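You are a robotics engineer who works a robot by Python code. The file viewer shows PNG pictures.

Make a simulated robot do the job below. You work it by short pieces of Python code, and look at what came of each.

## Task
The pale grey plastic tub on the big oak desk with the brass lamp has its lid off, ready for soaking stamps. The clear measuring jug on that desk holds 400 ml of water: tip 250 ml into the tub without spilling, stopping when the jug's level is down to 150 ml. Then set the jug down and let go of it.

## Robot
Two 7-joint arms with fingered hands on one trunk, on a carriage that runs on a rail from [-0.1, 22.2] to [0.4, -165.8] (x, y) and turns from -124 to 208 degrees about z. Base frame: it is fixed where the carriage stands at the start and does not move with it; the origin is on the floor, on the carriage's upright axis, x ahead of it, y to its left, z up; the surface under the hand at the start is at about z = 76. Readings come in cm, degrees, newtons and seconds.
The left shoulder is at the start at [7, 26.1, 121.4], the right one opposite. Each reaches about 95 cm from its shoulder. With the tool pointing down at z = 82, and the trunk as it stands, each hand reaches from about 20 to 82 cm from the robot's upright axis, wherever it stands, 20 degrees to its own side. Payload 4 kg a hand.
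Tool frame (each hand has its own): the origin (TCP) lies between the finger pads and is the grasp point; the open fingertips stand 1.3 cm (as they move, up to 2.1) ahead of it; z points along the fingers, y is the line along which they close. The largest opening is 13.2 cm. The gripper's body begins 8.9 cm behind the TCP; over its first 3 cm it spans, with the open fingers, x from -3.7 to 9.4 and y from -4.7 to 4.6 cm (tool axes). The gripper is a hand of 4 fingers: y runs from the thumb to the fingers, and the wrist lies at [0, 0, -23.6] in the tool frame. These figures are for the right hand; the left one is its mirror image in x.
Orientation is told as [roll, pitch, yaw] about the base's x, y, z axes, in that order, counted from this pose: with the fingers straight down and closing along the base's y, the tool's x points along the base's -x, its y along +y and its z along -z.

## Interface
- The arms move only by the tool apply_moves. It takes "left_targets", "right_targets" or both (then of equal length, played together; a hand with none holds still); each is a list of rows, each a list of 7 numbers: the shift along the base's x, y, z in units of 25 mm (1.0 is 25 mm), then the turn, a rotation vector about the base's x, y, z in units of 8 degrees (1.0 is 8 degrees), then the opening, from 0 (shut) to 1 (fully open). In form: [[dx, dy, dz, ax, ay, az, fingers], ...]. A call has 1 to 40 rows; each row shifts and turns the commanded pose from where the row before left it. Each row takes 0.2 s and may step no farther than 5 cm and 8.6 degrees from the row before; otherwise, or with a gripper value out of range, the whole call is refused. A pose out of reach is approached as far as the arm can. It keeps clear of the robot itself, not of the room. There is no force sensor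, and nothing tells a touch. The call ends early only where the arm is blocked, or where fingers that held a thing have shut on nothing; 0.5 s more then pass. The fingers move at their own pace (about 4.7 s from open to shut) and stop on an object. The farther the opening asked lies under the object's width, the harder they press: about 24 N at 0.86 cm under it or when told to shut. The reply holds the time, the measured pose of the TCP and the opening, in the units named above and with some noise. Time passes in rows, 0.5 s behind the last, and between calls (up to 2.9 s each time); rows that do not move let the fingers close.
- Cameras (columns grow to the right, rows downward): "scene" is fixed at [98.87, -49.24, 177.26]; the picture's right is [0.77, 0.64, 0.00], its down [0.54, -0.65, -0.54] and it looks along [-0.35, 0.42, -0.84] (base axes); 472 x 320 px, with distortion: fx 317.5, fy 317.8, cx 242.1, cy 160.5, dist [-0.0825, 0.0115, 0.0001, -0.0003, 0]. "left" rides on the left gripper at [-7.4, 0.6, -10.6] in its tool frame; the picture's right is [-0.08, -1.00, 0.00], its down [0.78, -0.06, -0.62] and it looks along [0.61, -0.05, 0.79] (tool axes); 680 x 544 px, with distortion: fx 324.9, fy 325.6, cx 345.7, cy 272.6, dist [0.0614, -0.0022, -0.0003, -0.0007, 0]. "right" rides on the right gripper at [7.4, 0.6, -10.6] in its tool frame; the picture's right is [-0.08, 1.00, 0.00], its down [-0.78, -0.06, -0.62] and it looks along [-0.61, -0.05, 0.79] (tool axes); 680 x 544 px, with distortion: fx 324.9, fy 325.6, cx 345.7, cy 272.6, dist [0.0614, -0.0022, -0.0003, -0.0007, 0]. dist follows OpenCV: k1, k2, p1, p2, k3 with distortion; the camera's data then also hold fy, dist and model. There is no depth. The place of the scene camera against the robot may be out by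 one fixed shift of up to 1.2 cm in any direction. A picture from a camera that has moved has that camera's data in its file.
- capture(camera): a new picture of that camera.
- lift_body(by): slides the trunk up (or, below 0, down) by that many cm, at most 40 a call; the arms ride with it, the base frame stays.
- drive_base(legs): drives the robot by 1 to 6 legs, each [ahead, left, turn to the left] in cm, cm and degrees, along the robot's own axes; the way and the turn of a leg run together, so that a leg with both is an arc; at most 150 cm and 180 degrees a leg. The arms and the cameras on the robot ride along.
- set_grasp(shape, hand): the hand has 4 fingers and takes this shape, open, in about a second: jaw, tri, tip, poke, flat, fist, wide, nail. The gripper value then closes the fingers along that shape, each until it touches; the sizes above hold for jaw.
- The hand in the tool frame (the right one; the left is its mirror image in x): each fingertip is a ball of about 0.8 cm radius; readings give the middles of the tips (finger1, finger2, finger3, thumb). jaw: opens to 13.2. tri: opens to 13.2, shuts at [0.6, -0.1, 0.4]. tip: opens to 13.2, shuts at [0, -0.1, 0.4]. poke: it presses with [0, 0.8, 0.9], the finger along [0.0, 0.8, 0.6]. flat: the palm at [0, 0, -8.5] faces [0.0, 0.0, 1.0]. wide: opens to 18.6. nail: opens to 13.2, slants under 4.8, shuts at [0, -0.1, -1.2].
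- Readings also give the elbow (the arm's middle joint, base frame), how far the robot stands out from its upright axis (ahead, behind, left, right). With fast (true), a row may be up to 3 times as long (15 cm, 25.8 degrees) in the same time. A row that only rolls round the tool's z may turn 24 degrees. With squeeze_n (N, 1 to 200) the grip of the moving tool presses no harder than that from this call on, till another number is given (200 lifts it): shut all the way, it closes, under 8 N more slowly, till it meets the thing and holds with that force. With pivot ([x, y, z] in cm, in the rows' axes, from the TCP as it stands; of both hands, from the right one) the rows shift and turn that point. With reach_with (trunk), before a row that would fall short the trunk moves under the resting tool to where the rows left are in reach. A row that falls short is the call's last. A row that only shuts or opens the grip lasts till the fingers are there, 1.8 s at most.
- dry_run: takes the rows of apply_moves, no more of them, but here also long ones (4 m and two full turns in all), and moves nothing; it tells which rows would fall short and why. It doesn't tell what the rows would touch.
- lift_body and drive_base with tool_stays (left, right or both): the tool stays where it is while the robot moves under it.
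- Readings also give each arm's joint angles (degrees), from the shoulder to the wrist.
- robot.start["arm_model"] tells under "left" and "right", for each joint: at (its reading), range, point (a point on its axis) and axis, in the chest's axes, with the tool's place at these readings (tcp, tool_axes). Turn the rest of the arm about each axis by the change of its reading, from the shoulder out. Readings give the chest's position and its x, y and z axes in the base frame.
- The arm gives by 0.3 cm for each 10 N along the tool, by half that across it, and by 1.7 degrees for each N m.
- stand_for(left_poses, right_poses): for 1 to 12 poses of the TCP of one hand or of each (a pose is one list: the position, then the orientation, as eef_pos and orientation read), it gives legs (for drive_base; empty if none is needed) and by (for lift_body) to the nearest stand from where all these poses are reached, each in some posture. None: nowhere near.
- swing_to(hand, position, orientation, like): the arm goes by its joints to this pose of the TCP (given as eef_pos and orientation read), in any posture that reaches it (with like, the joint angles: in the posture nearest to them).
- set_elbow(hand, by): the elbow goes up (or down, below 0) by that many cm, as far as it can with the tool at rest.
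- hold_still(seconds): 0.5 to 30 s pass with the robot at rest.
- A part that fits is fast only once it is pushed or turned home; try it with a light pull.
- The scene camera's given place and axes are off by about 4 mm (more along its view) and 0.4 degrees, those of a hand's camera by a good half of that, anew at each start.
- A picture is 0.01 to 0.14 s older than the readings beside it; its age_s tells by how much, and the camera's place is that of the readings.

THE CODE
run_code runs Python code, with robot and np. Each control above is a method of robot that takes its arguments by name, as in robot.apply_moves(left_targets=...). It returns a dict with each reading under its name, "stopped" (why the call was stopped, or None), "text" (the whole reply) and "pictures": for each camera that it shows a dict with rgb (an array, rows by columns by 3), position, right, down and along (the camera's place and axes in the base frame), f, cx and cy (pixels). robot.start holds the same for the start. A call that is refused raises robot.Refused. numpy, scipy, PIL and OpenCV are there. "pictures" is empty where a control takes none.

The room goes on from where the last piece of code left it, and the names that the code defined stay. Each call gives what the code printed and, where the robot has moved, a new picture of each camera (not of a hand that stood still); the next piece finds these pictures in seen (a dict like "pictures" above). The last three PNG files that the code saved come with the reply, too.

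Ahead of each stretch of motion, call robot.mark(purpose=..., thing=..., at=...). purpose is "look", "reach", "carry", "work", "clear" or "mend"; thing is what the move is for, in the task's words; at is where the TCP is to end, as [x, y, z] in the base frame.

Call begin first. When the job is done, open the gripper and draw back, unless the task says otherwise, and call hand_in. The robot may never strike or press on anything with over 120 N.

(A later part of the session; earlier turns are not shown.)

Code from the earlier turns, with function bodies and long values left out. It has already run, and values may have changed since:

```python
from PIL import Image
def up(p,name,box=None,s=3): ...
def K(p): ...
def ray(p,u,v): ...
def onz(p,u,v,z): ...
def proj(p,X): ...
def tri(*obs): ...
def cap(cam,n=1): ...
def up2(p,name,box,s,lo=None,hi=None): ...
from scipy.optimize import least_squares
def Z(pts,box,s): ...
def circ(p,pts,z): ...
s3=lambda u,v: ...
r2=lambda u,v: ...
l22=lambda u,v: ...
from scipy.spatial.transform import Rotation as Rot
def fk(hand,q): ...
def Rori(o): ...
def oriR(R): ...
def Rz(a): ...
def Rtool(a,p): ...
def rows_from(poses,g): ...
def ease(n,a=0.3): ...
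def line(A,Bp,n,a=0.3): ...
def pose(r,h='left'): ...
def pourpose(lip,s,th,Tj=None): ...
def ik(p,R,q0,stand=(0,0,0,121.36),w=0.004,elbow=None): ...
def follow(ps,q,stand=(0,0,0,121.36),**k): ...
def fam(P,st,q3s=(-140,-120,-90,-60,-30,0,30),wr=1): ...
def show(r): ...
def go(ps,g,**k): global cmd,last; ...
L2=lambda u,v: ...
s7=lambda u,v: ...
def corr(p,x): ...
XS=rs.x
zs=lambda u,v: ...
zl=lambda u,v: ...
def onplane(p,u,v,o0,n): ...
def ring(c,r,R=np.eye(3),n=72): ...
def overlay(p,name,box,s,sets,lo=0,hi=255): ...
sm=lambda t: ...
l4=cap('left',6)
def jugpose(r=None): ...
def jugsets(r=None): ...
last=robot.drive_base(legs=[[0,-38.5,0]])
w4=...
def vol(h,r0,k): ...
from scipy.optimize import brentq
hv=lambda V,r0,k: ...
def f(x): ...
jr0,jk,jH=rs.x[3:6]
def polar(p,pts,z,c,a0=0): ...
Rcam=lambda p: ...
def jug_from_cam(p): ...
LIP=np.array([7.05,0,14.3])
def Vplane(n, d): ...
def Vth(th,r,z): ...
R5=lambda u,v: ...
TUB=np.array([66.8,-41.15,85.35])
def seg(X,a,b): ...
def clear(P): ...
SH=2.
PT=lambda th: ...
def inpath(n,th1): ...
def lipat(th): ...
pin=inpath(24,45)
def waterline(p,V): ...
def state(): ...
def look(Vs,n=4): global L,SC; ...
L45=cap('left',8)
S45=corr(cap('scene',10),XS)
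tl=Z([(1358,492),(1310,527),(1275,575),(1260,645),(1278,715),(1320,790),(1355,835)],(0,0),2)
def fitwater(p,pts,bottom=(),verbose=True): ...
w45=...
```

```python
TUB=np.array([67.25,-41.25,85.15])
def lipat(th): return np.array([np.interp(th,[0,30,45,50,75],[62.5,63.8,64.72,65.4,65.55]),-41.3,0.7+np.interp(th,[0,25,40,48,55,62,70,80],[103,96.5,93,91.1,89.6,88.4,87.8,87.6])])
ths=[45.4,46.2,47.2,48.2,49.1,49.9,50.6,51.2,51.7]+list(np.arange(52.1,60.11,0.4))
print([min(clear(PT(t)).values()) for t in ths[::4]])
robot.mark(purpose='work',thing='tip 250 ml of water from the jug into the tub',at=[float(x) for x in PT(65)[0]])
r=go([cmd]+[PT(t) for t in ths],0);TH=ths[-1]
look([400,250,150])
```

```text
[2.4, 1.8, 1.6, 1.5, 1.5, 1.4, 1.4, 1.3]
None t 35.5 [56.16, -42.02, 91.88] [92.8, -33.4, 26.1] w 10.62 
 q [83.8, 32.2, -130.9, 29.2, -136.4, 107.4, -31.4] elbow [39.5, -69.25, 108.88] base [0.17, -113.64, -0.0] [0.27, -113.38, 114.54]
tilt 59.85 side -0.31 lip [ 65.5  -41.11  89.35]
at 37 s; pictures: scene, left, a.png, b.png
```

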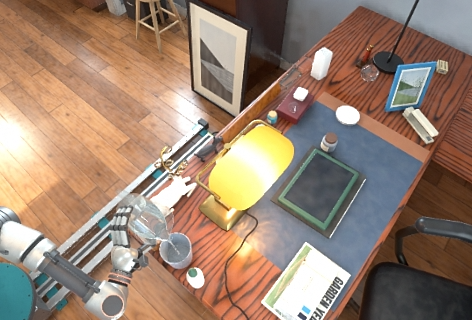

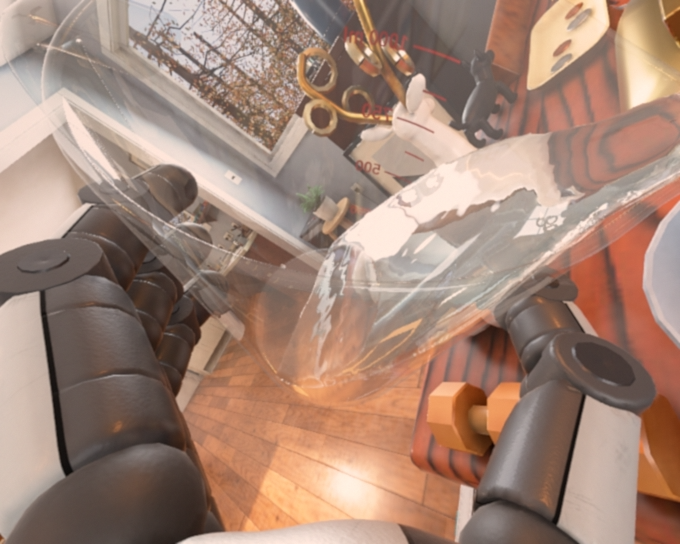

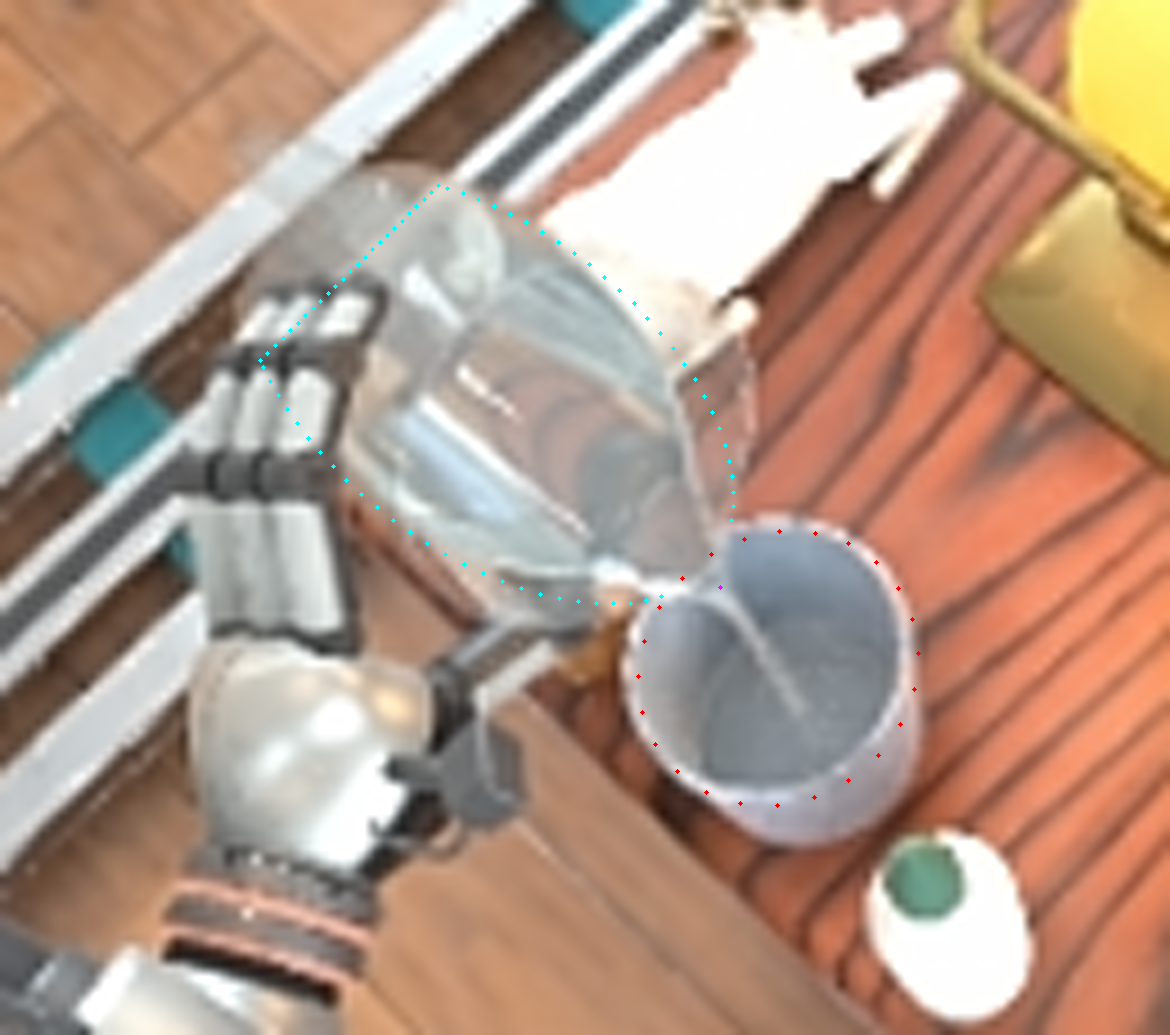

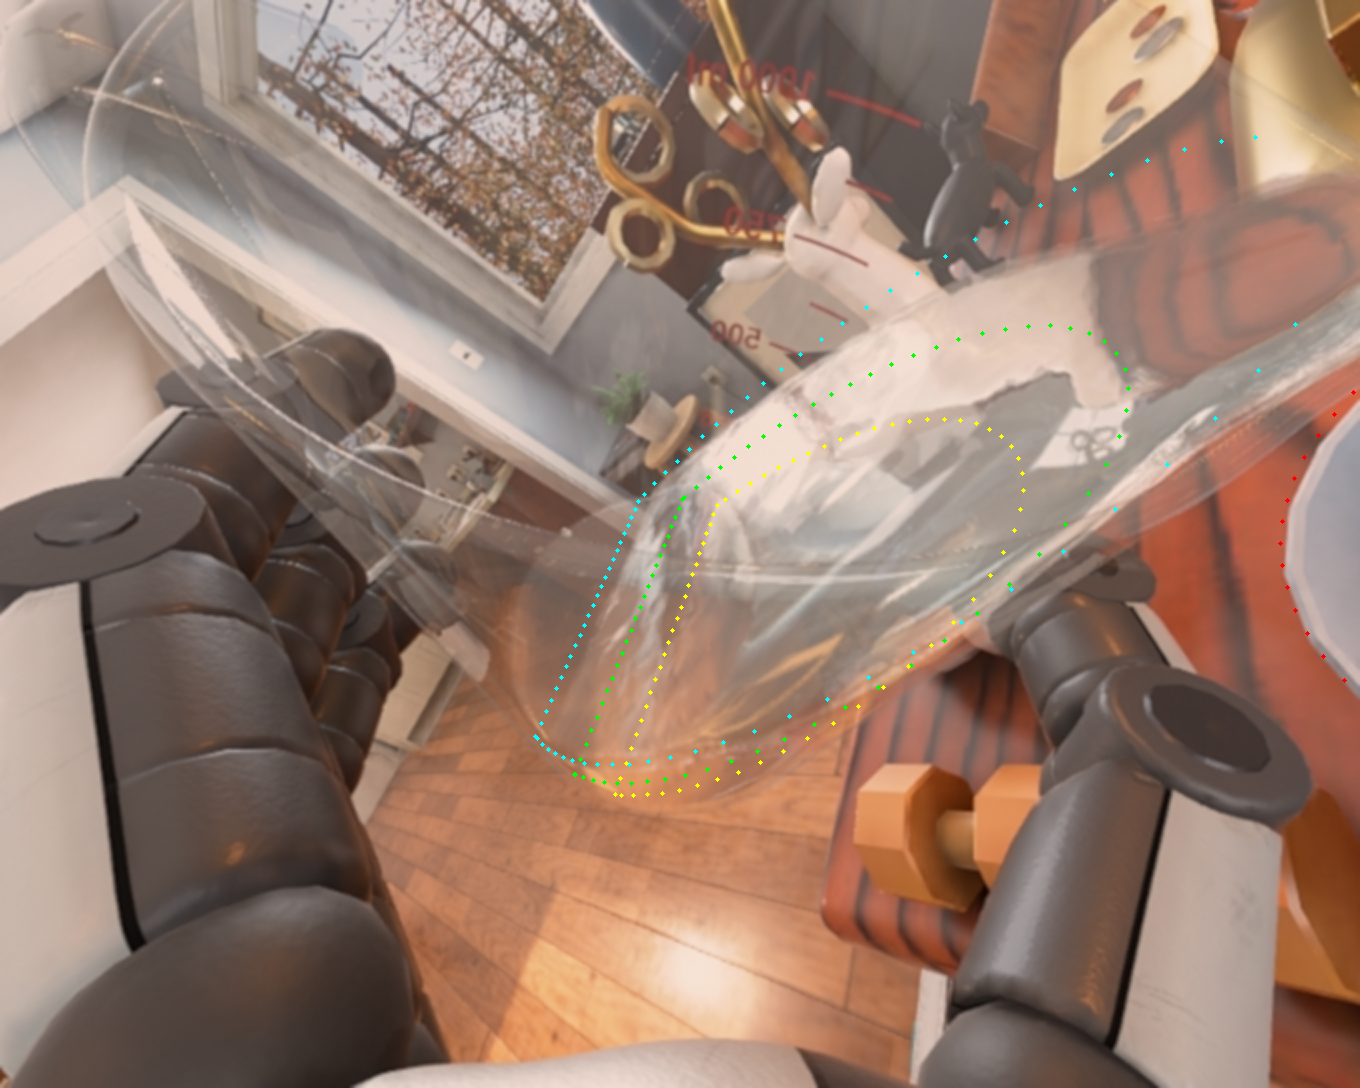

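```python
L60=cap('left',1);S60=corr(cap('scene',1),XS)
up2(L60,'a.png',(240,70,680,420),3,70,230)
up2(S60,'b.png',(110,180,200,275),13,40,255)
up2(seen['left'],'c.png',(240,70,680,420),3,70,230)
```

```text
at 40 s; pictures: a.png, b.png, c.png
```

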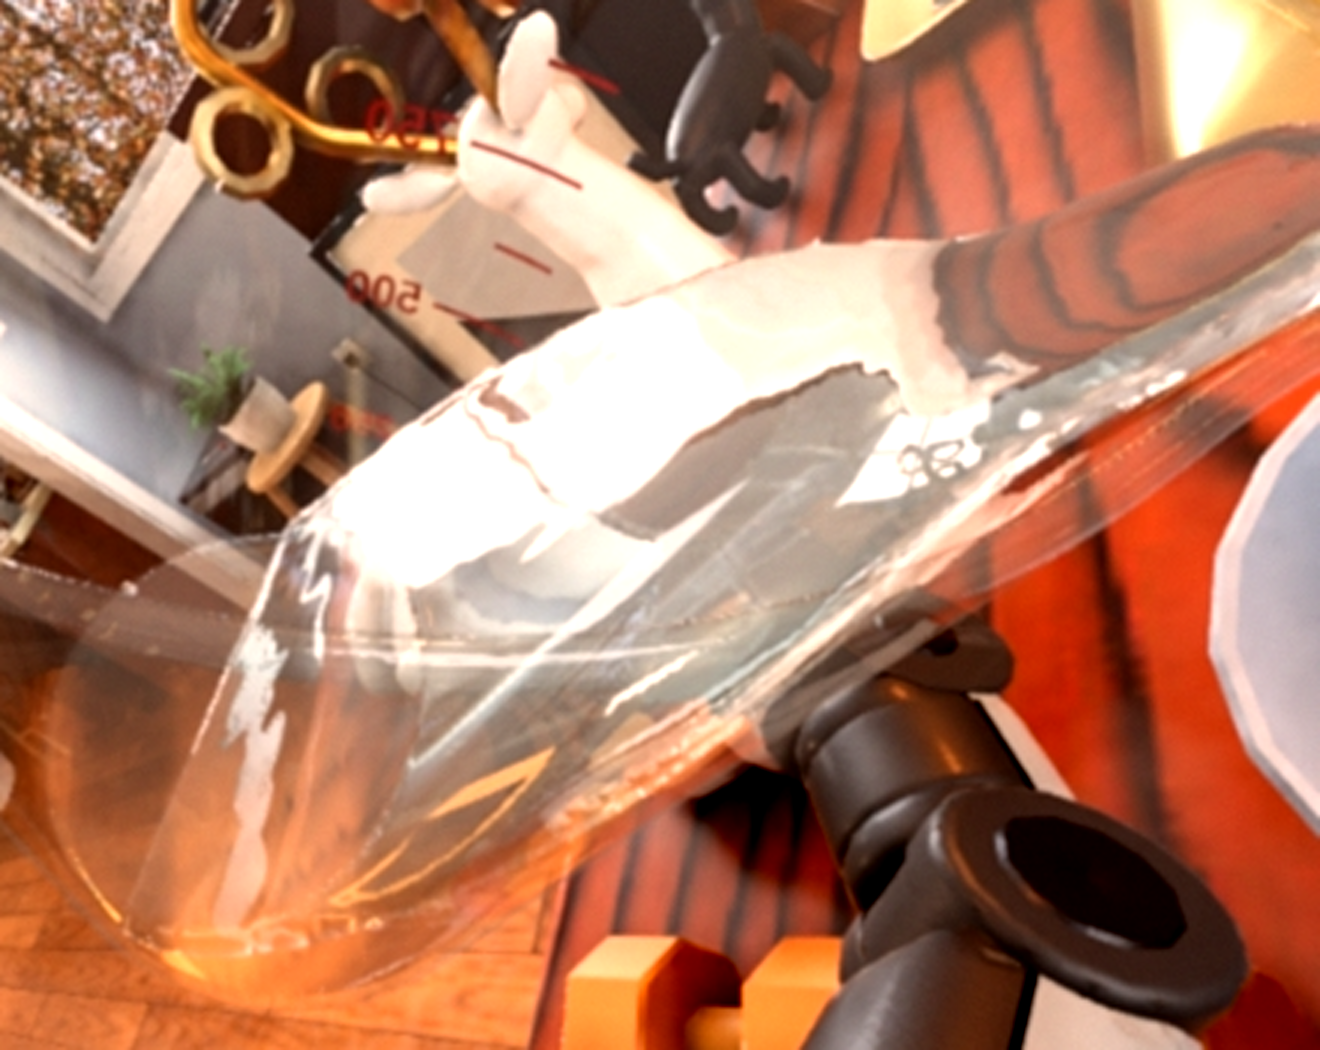

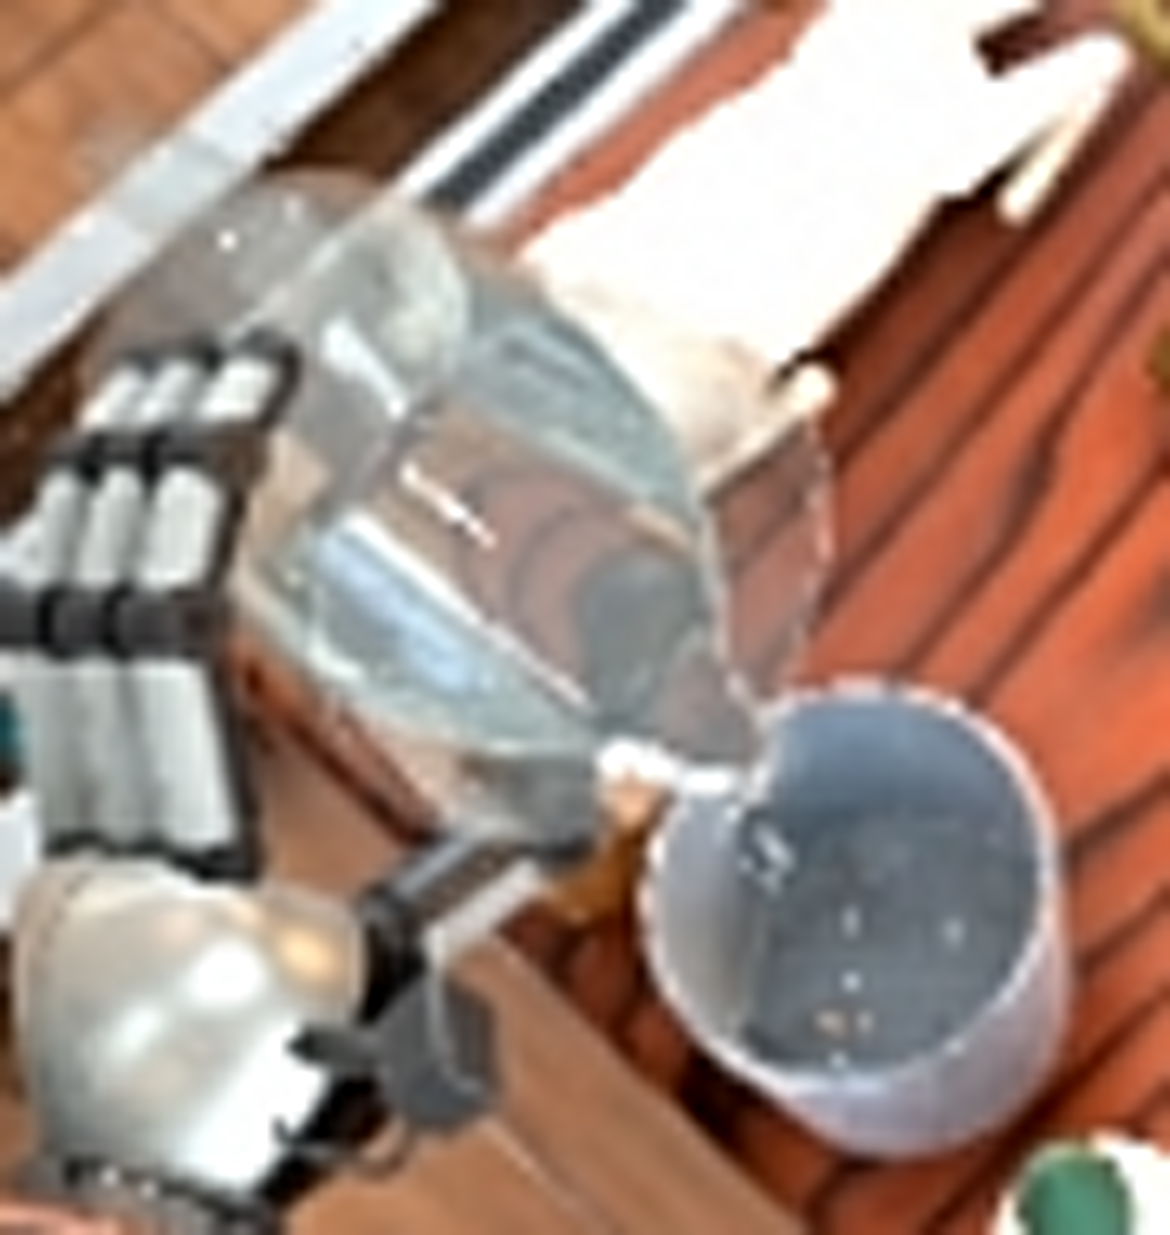

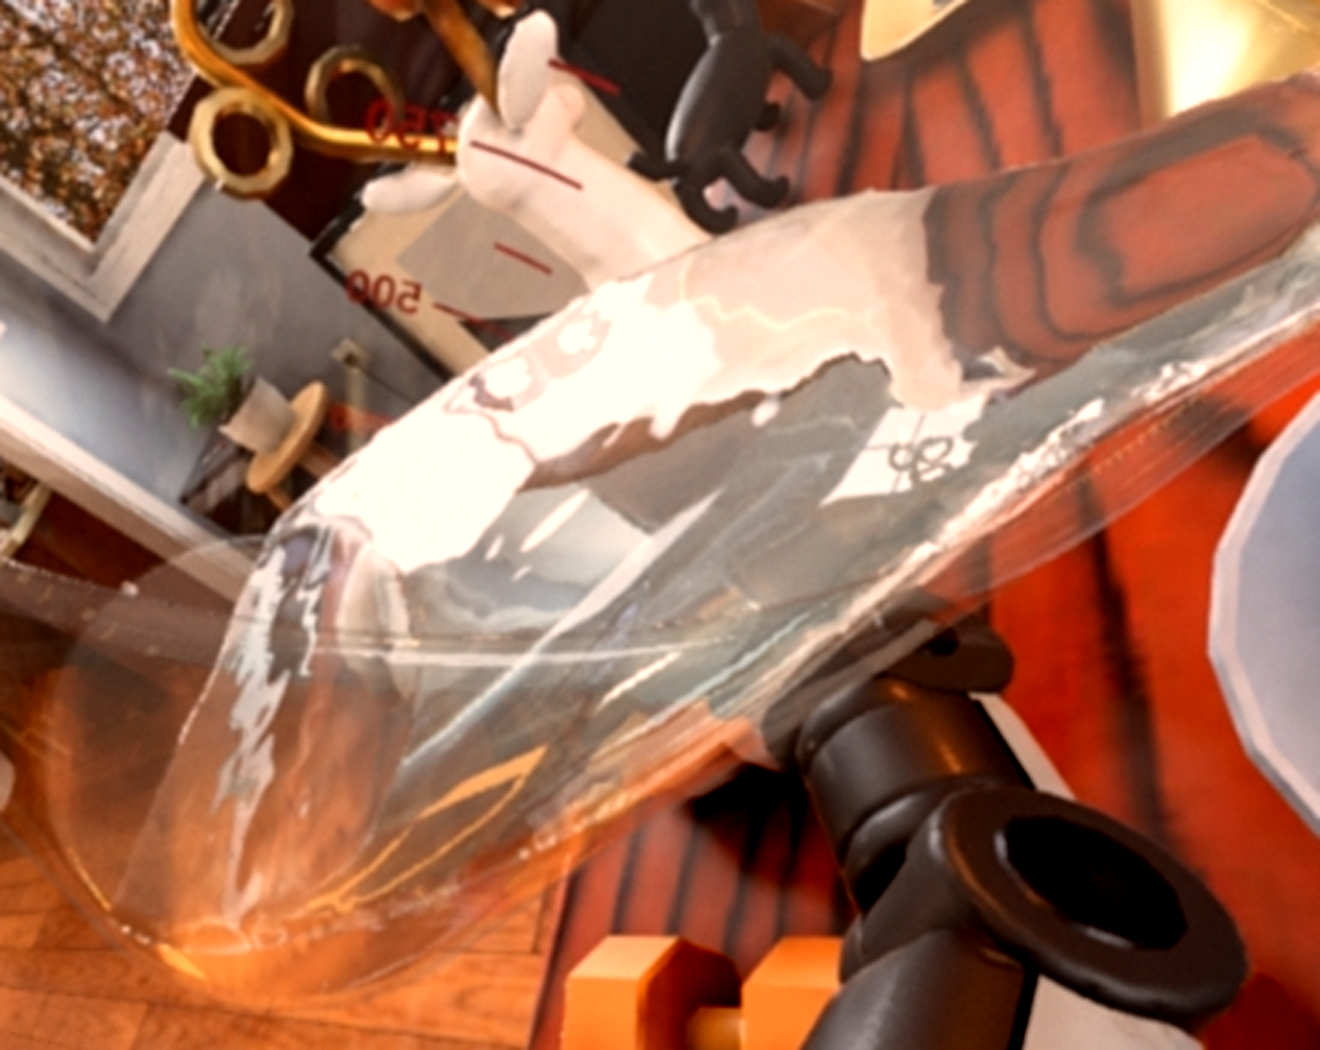

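```python
Bx=(240,70)
e60=Z([(300,513),(350,470),(400,428),(450,395),(510,358),(600,310),(660,288),(730,262),(800,246)],Bx,3)
c60=Z([(270,572),(243,628),(222,690),(195,750),(160,840),(133,905)],Bx,3)
print('t40');fitwater(L60,e60,c60)
print('far only');fitwater(L60,e60[:6],c60)
e=Z([(290,512),(350,458),(400,418),(450,380),(510,342),(590,293),(650,268),(715,238),(800,208)],Bx,3)
c=Z([(255,570),(232,625),(207,690),(180,745),(145,830),(118,895)],Bx,3)
print('t37');fitwater(L60,e,c)
L60b=cap('left',1);S60b=corr(cap('scene',3),XS)
overlay(L60b,'a.png',(240,70,680,420),3,[(waterline(L60b,300),(0,255,255)),(waterline(L60b,250),(0,255,0))],70,240)
overlay(S60b,'b.png',(150,220,200,275),20,[(ring([66.75,-41.2,76.3],4.4,n=36),(255,0,0)),(ring([66.75,-41.2,78],4.42,n=36),(0,255,0))],60,220)
```

```text
t40
V 302 par [ 1.48  0.    0.01 -0.  ] rms 3.62 tilt 60.0 head tip 0.47 rim -0.56
V 304 par [ 1.49  0.01  0.01 -0.05] rms 3.55 tilt 60.0 head tip 0.49 rim -0.54
V 285 par [1.44 1.7  1.14 0.  ] rms 1.54 tilt 58.9 head tip 0.14 rim -0.88
V 276 par [1.42 1.03 1.58 0.24] rms 1.40 tilt 58.4 head tip -0.01 rim -1.03
far only
V 306 par [1.51 0.   0.   0.  ] rms 2.18 tilt 60.0 head tip 0.51 rim -0.52
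V 297 par [1.44 0.   0.   0.19] rms 2.18 tilt 60.0 head tip 0.44 rim -0.59
V 289 par [1.45 1.44 0.76 0.  ] rms 1.47 tilt 59.3 head tip 0.24 rim -0.78
V 280 par [1.41 0.33 1.21 0.36] rms 1.07 tilt 58.8 head tip 0.08 rim -0.94
t37
V 329 par [ 1.69  0.    0.01 -0.  ] rms 2.68 tilt 60.0 head tip 0.69 rim -0.34
V 334 par [ 1.73  0.    0.01 -0.09] rms 2.55 tilt 60.0 head tip 0.73 rim -0.31
V 318 par [1.69 0.95 0.87 0.  ] rms 1.20 tilt 59.1 head tip 0.46 rim -0.56
V 313 par [1.67 0.49 1.13 0.17] rms 1.11 tilt 58.9 head tip 0.37 rim -0.65
at 43 s; pictures: a.png, b.png
```

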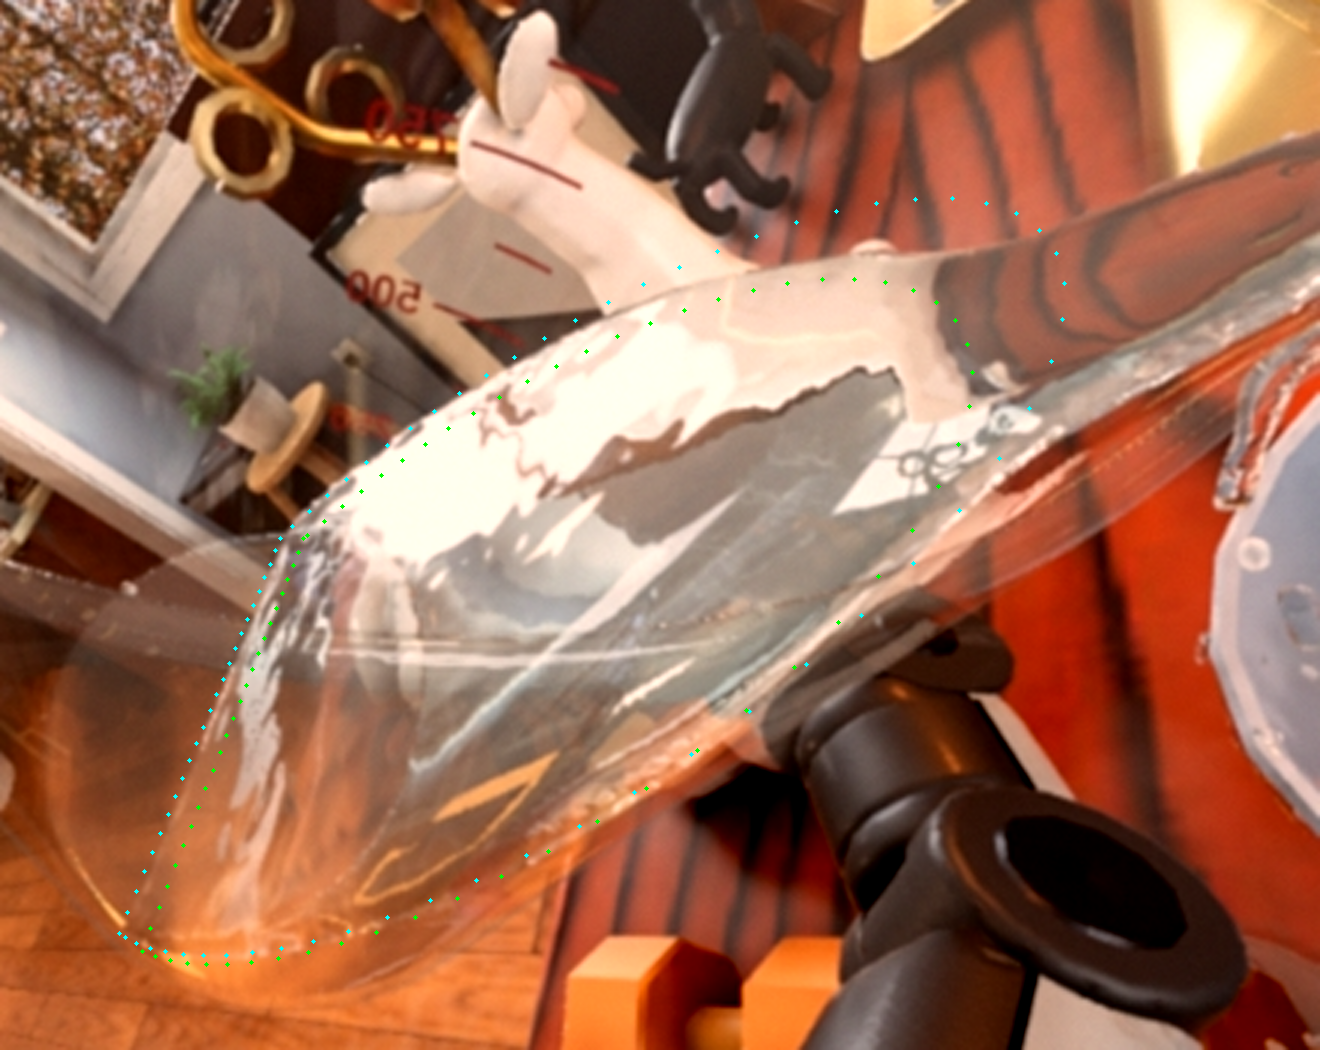

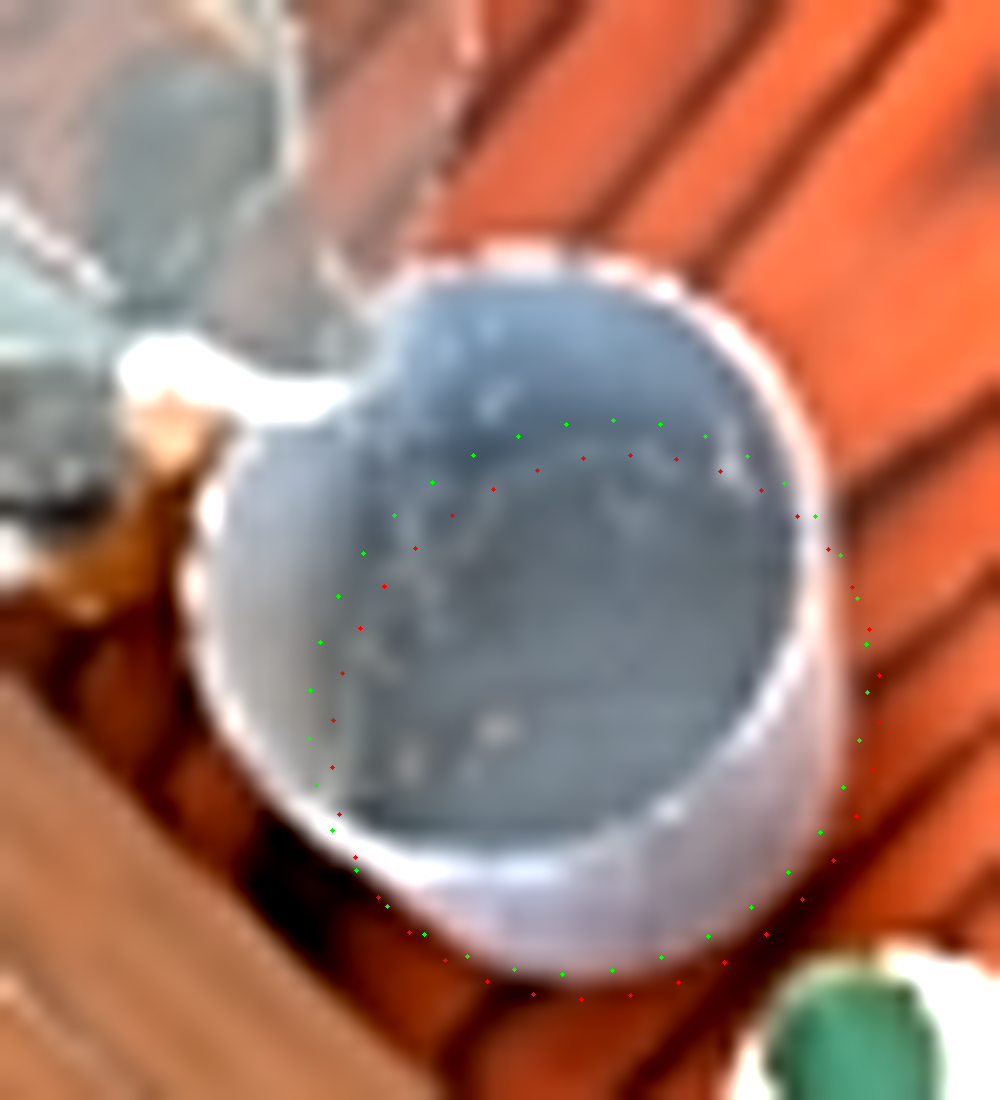

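```python
from scipy.interpolate import RegularGridInterpolator as RGI
tg=np.arange(40,80.1,1.);hg=np.linspace(-3,4,71)
def Vh(th,h):
    n=np.array([-np.sin(np.radians(th)),0,np.cos(np.radians(th))]);return Vplane(n,n@[6.95,0,jH]+h)
TAB=np.array([[Vh(t,h) for h in hg] for t in tg])
def head(th,V):
    u=np.clip(th-40,0,39.999);i=int(u);return np.interp(V,TAB[i]*(1-(u-i))+TAB[i+1]*(u-i),hg)
def sim(par,T,A,t0,t1,V):
    ts_=np.arange(t0,t1,0.02);out=[];Q=[]
    for t in ts_:
        q=par[0]*max(0,head(np.interp(t-0.25,T,A)+par[2],V))**par[1];V-=q*0.02;out.append(V);Q.append(q)
    return ts_,np.array(out),np.array(Q)
A1=[45]+ths;T1=35.0-0.2*np.arange(len(A1))[::-1]
def f(x):
    t,V,_=sim(x,T1,A1,29,44,400);return np.r_[(np.interp([37,40,43.1],t,V)+x[3]-[323,294,282])/3,(x[1]-2)/0.4,x[2]/1.0,x[3]/8]
rs=least_squares(f,[32,2,0,0],diff_step=1e-3,x_scale=[10,1,1,10]);PAR=rs.x;print(PAR,rs.fun)
Vnow=sim(PAR,T1,A1,29,46.4,400)[1][-1]
def prof(te):
    u=np.interp(np.arange(1,29),[0,1,2,5,8,12,17,22,28],[0,.07,.19,.52,.69,.82,.92,.97,1]);a=list(TH+(te-TH)*u)
    return a+list(te-(te-45)*np.array([.1,.25,.42,.58,.72,.84,.93,.98,1]))
def fin(te):
    A=[TH]+prof(te);return sim(PAR,0.2*np.arange(len(A)),A,0,8,Vnow)
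te=brentq(lambda a:fin(a)[1][-1]-152,62,75);t,V,Q=fin(te);print('Vnow',Vnow,'te',te,Q[::25])
assert 66.5<te<70.5
def P2(th,dx):
    for dz in np.arange(0,3,0.02):
        P=pourpose(lipat(th)+[dx,0,dz],SH,th)
        if min(clear(P).values())>=1.2: return P,dz
    raise Exception
kn=[45,50,55,60,65,71];dxs=[0.6,1.0,1.5,1.5,1.5,1.5];dzs=[P2(a,b)[1] for a,b in zip(kn,dxs)];print(dzs)
PT2=lambda th,w=1:pourpose(lipat(th)+w*np.array([np.interp(th,kn,dxs),0,np.interp(th,kn,dzs)]),SH,th)
ps=[cmd]+[PT2(a,sm((i+1)/4)) for i,a in enumerate(prof(te))]
print([min(clear(P).values()) for P in ps])
r=go(ps,0);TH=45
look([200,150,100])
up2(L,'c.png',(230,150,560,420),4,70,240)
```

```text
[34.9   2.01 -0.11  0.48] [-0.13  0.32 -0.22  0.02 -0.11  0.06]
Vnow 272.7414812586404 te 68.44700599981174 [ 1.92  4.78 18.54 29.29 31.92 30.52 27.63 24.71 21.27 18.23 15.37 13.03
  2.45  0.    0.    0.  ]
[np.float64(0.0), np.float64(0.0), np.float64(0.7000000000000001), np.float64(1.02), np.float64(1.0), np.float64(0.8)]
[1.3, 1.2, 1.1, 1.1, 1.1, 1.1, 1.2, 1.2, 1.2, 1.2, 1.2, 1.2, 1.2, 1.2, 1.2, 1.2, 1.2, 1.1, 1.1, 1.1, 1.1, 1.1, 1.1, 1.1, 1.1, 1.1, 1.1, 1.1, 1.1, 1.2, 1.1, 1.2, 1.2, 1.2, 1.4, 1.8, 2.1, 2.2]
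None t 54.0 [55.74, -42.16, 92.49] [84.1, -47.1, 31.7] w 10.72 
 q [88.8, 36.9, -129.0, 38.2, -134.3, 108.2, -16.0] elbow [38.44, -66.78, 111.88] base [0.17, -113.64, -0.0] [0.26, -113.4, 114.54]
tilt 44.65 side -0.09 lip [ 65.41 -41.24  92.51]
at 54 s; pictures: scene, left, a.png, b.png, c.png
```

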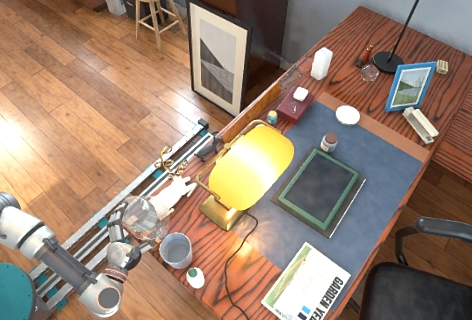

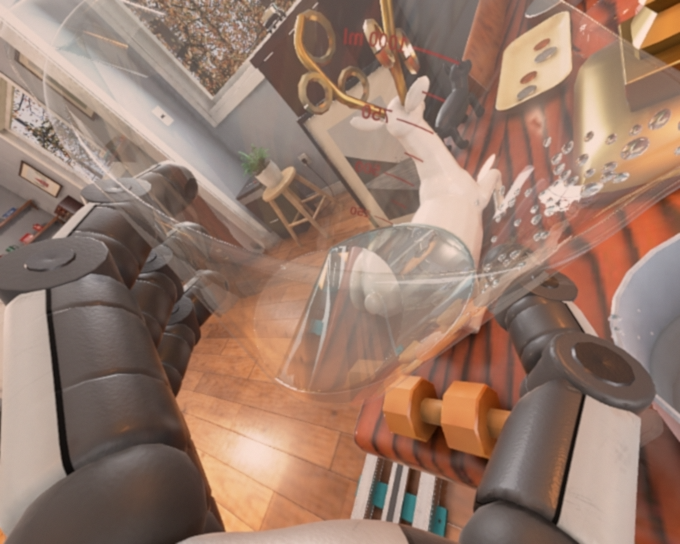

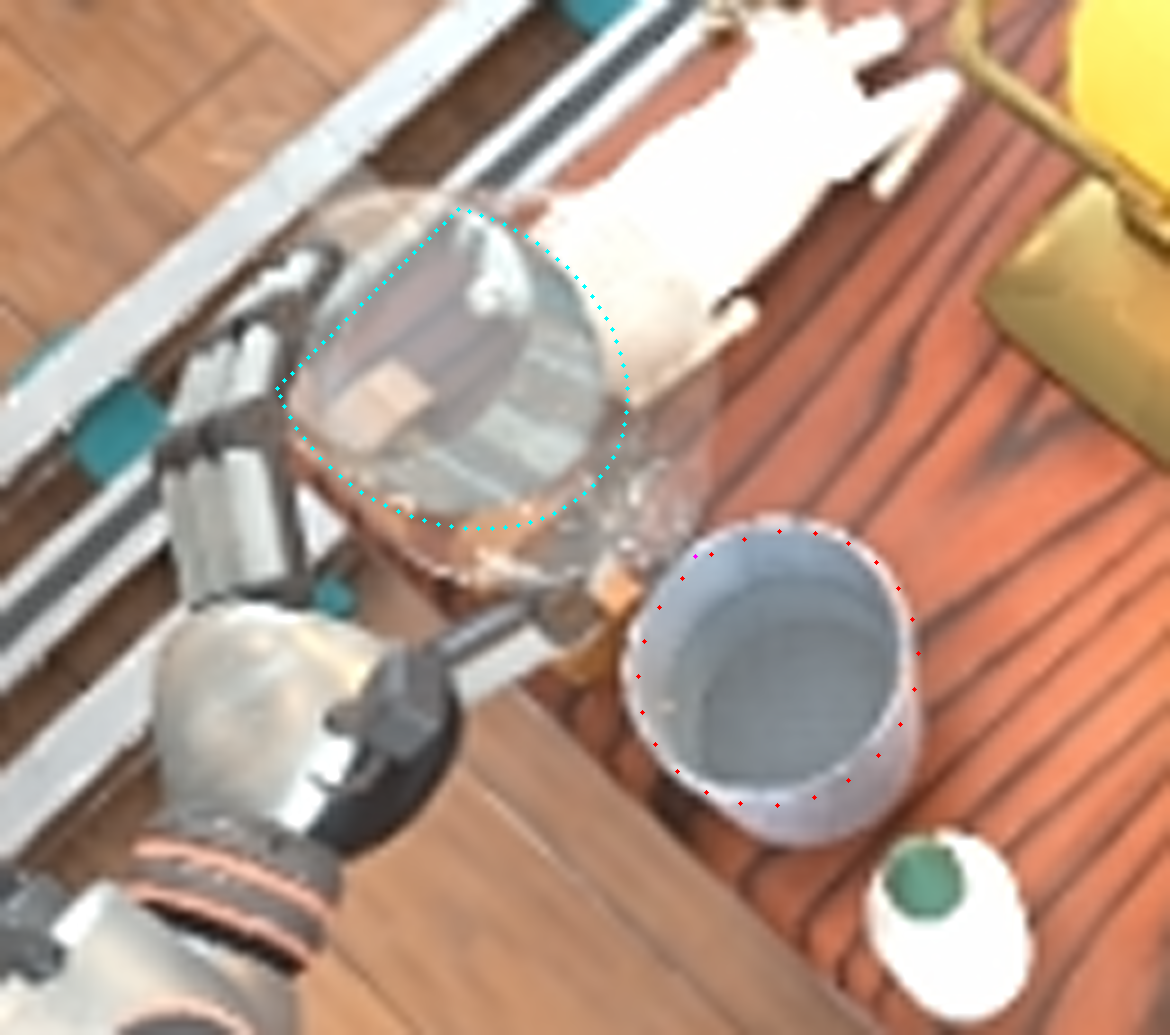

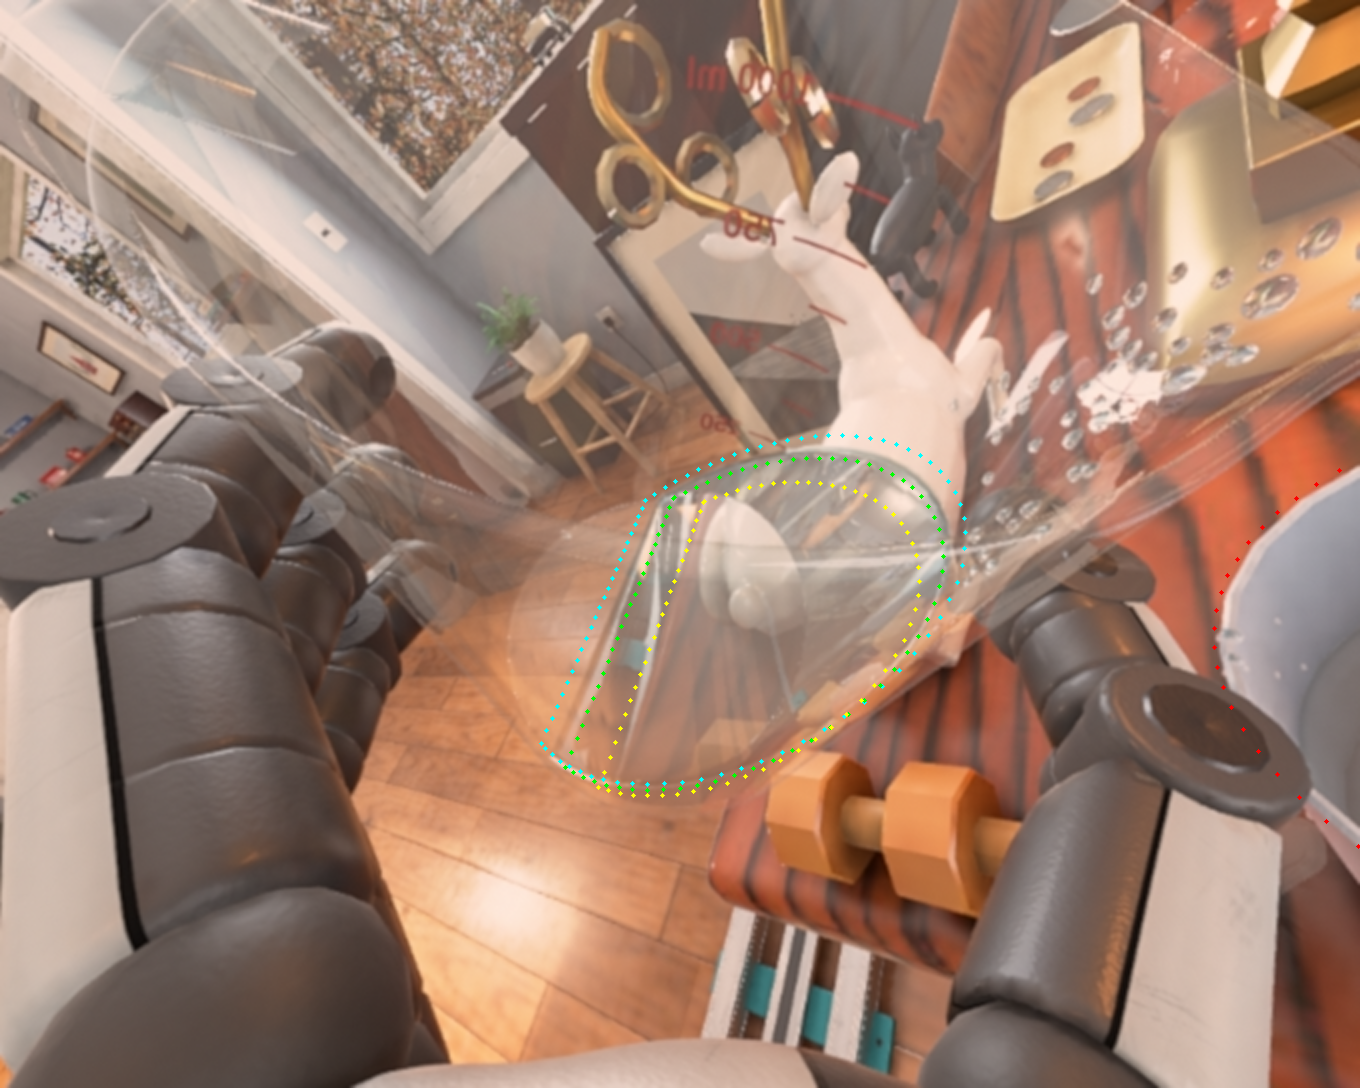

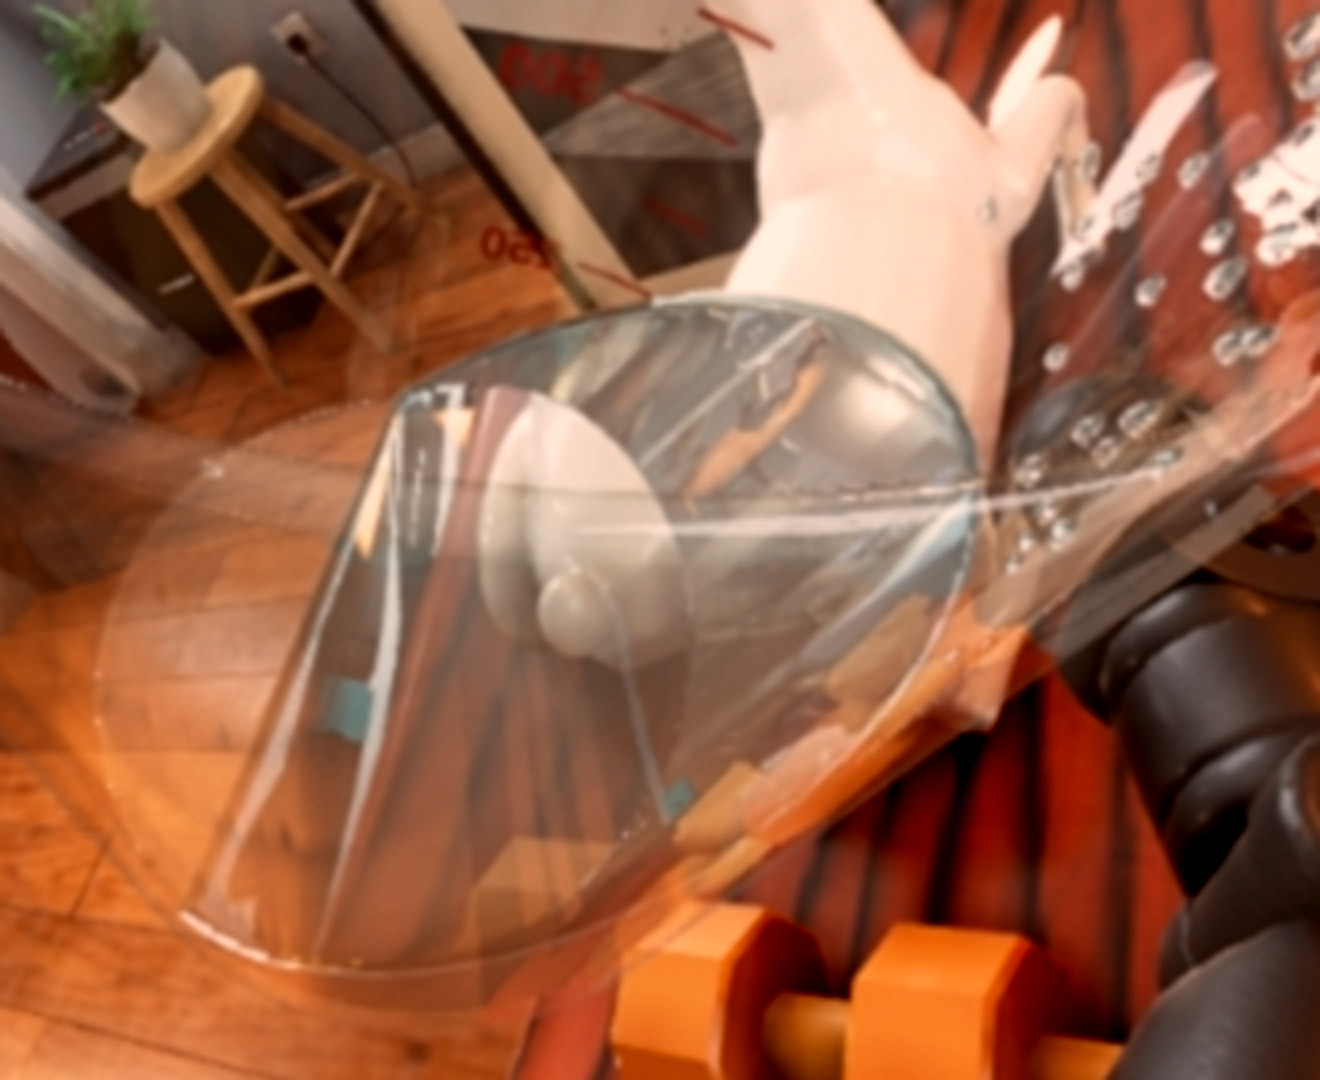

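```python
Bx=(230,150)
e=Z([(420,383),(480,353),(560,322),(650,300),(740,295),(830,308),(900,345),(955,405),(976,470),(974,540),(950,610),(900,690),(820,770),(700,872),(620,920),(540,950),(440,968),(340,970),(250,955),(200,927)],Bx,4)
c=Z([(385,432),(350,520),(315,605),(272,700),(235,790),(195,880)],Bx,4)
fitwater(L,e,c)
L2_=cap('left',8);S2=corr(cap('scene',12),XS)
a=up2(L2_,'a.png',(540,220,680,544),4,30,230);b=up2(L45,'a.png',(540,220,680,544),4,30,230);c_=up2(L60b,'a.png',(540,220,680,544),4,30,230)
Image.fromarray(np.hstack([b,c_,a])).save('a.png')
a=up2(S2,'b.png',(140,215,205,280),12,20,255);b=up2(S45,'b.png',(140,215,205,280),12,20,255)
Image.fromarray(np.hstack([b,a])).save('b.png')
print([onz(L2_,u,v,76.05) for u,v in [(662,430),(642,446),(652,412)]])
```

```text
V 174 par [ 1.35  0.    0.   -0.  ] rms 1.06 tilt 44.9 head tip -3.68 rim -4.52
V 175 par [ 1.37  0.    0.   -0.03] rms 1.00 tilt 45.0 head tip -3.66 rim -4.50
V 171 par [ 1.35  0.41  0.64 -0.  ] rms 0.87 tilt 44.3 head tip -3.84 rim -4.67
V 172 par [ 1.35  0.59  0.46 -0.03] rms 0.79 tilt 44.5 head tip -3.79 rim -4.63
[array([ 63.02, -42.02,  76.05]), array([ 62.23, -42.93,  76.05]), array([ 62.78, -41.22,  76.05])]
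at 54 s; pictures: a.png, b.png
```

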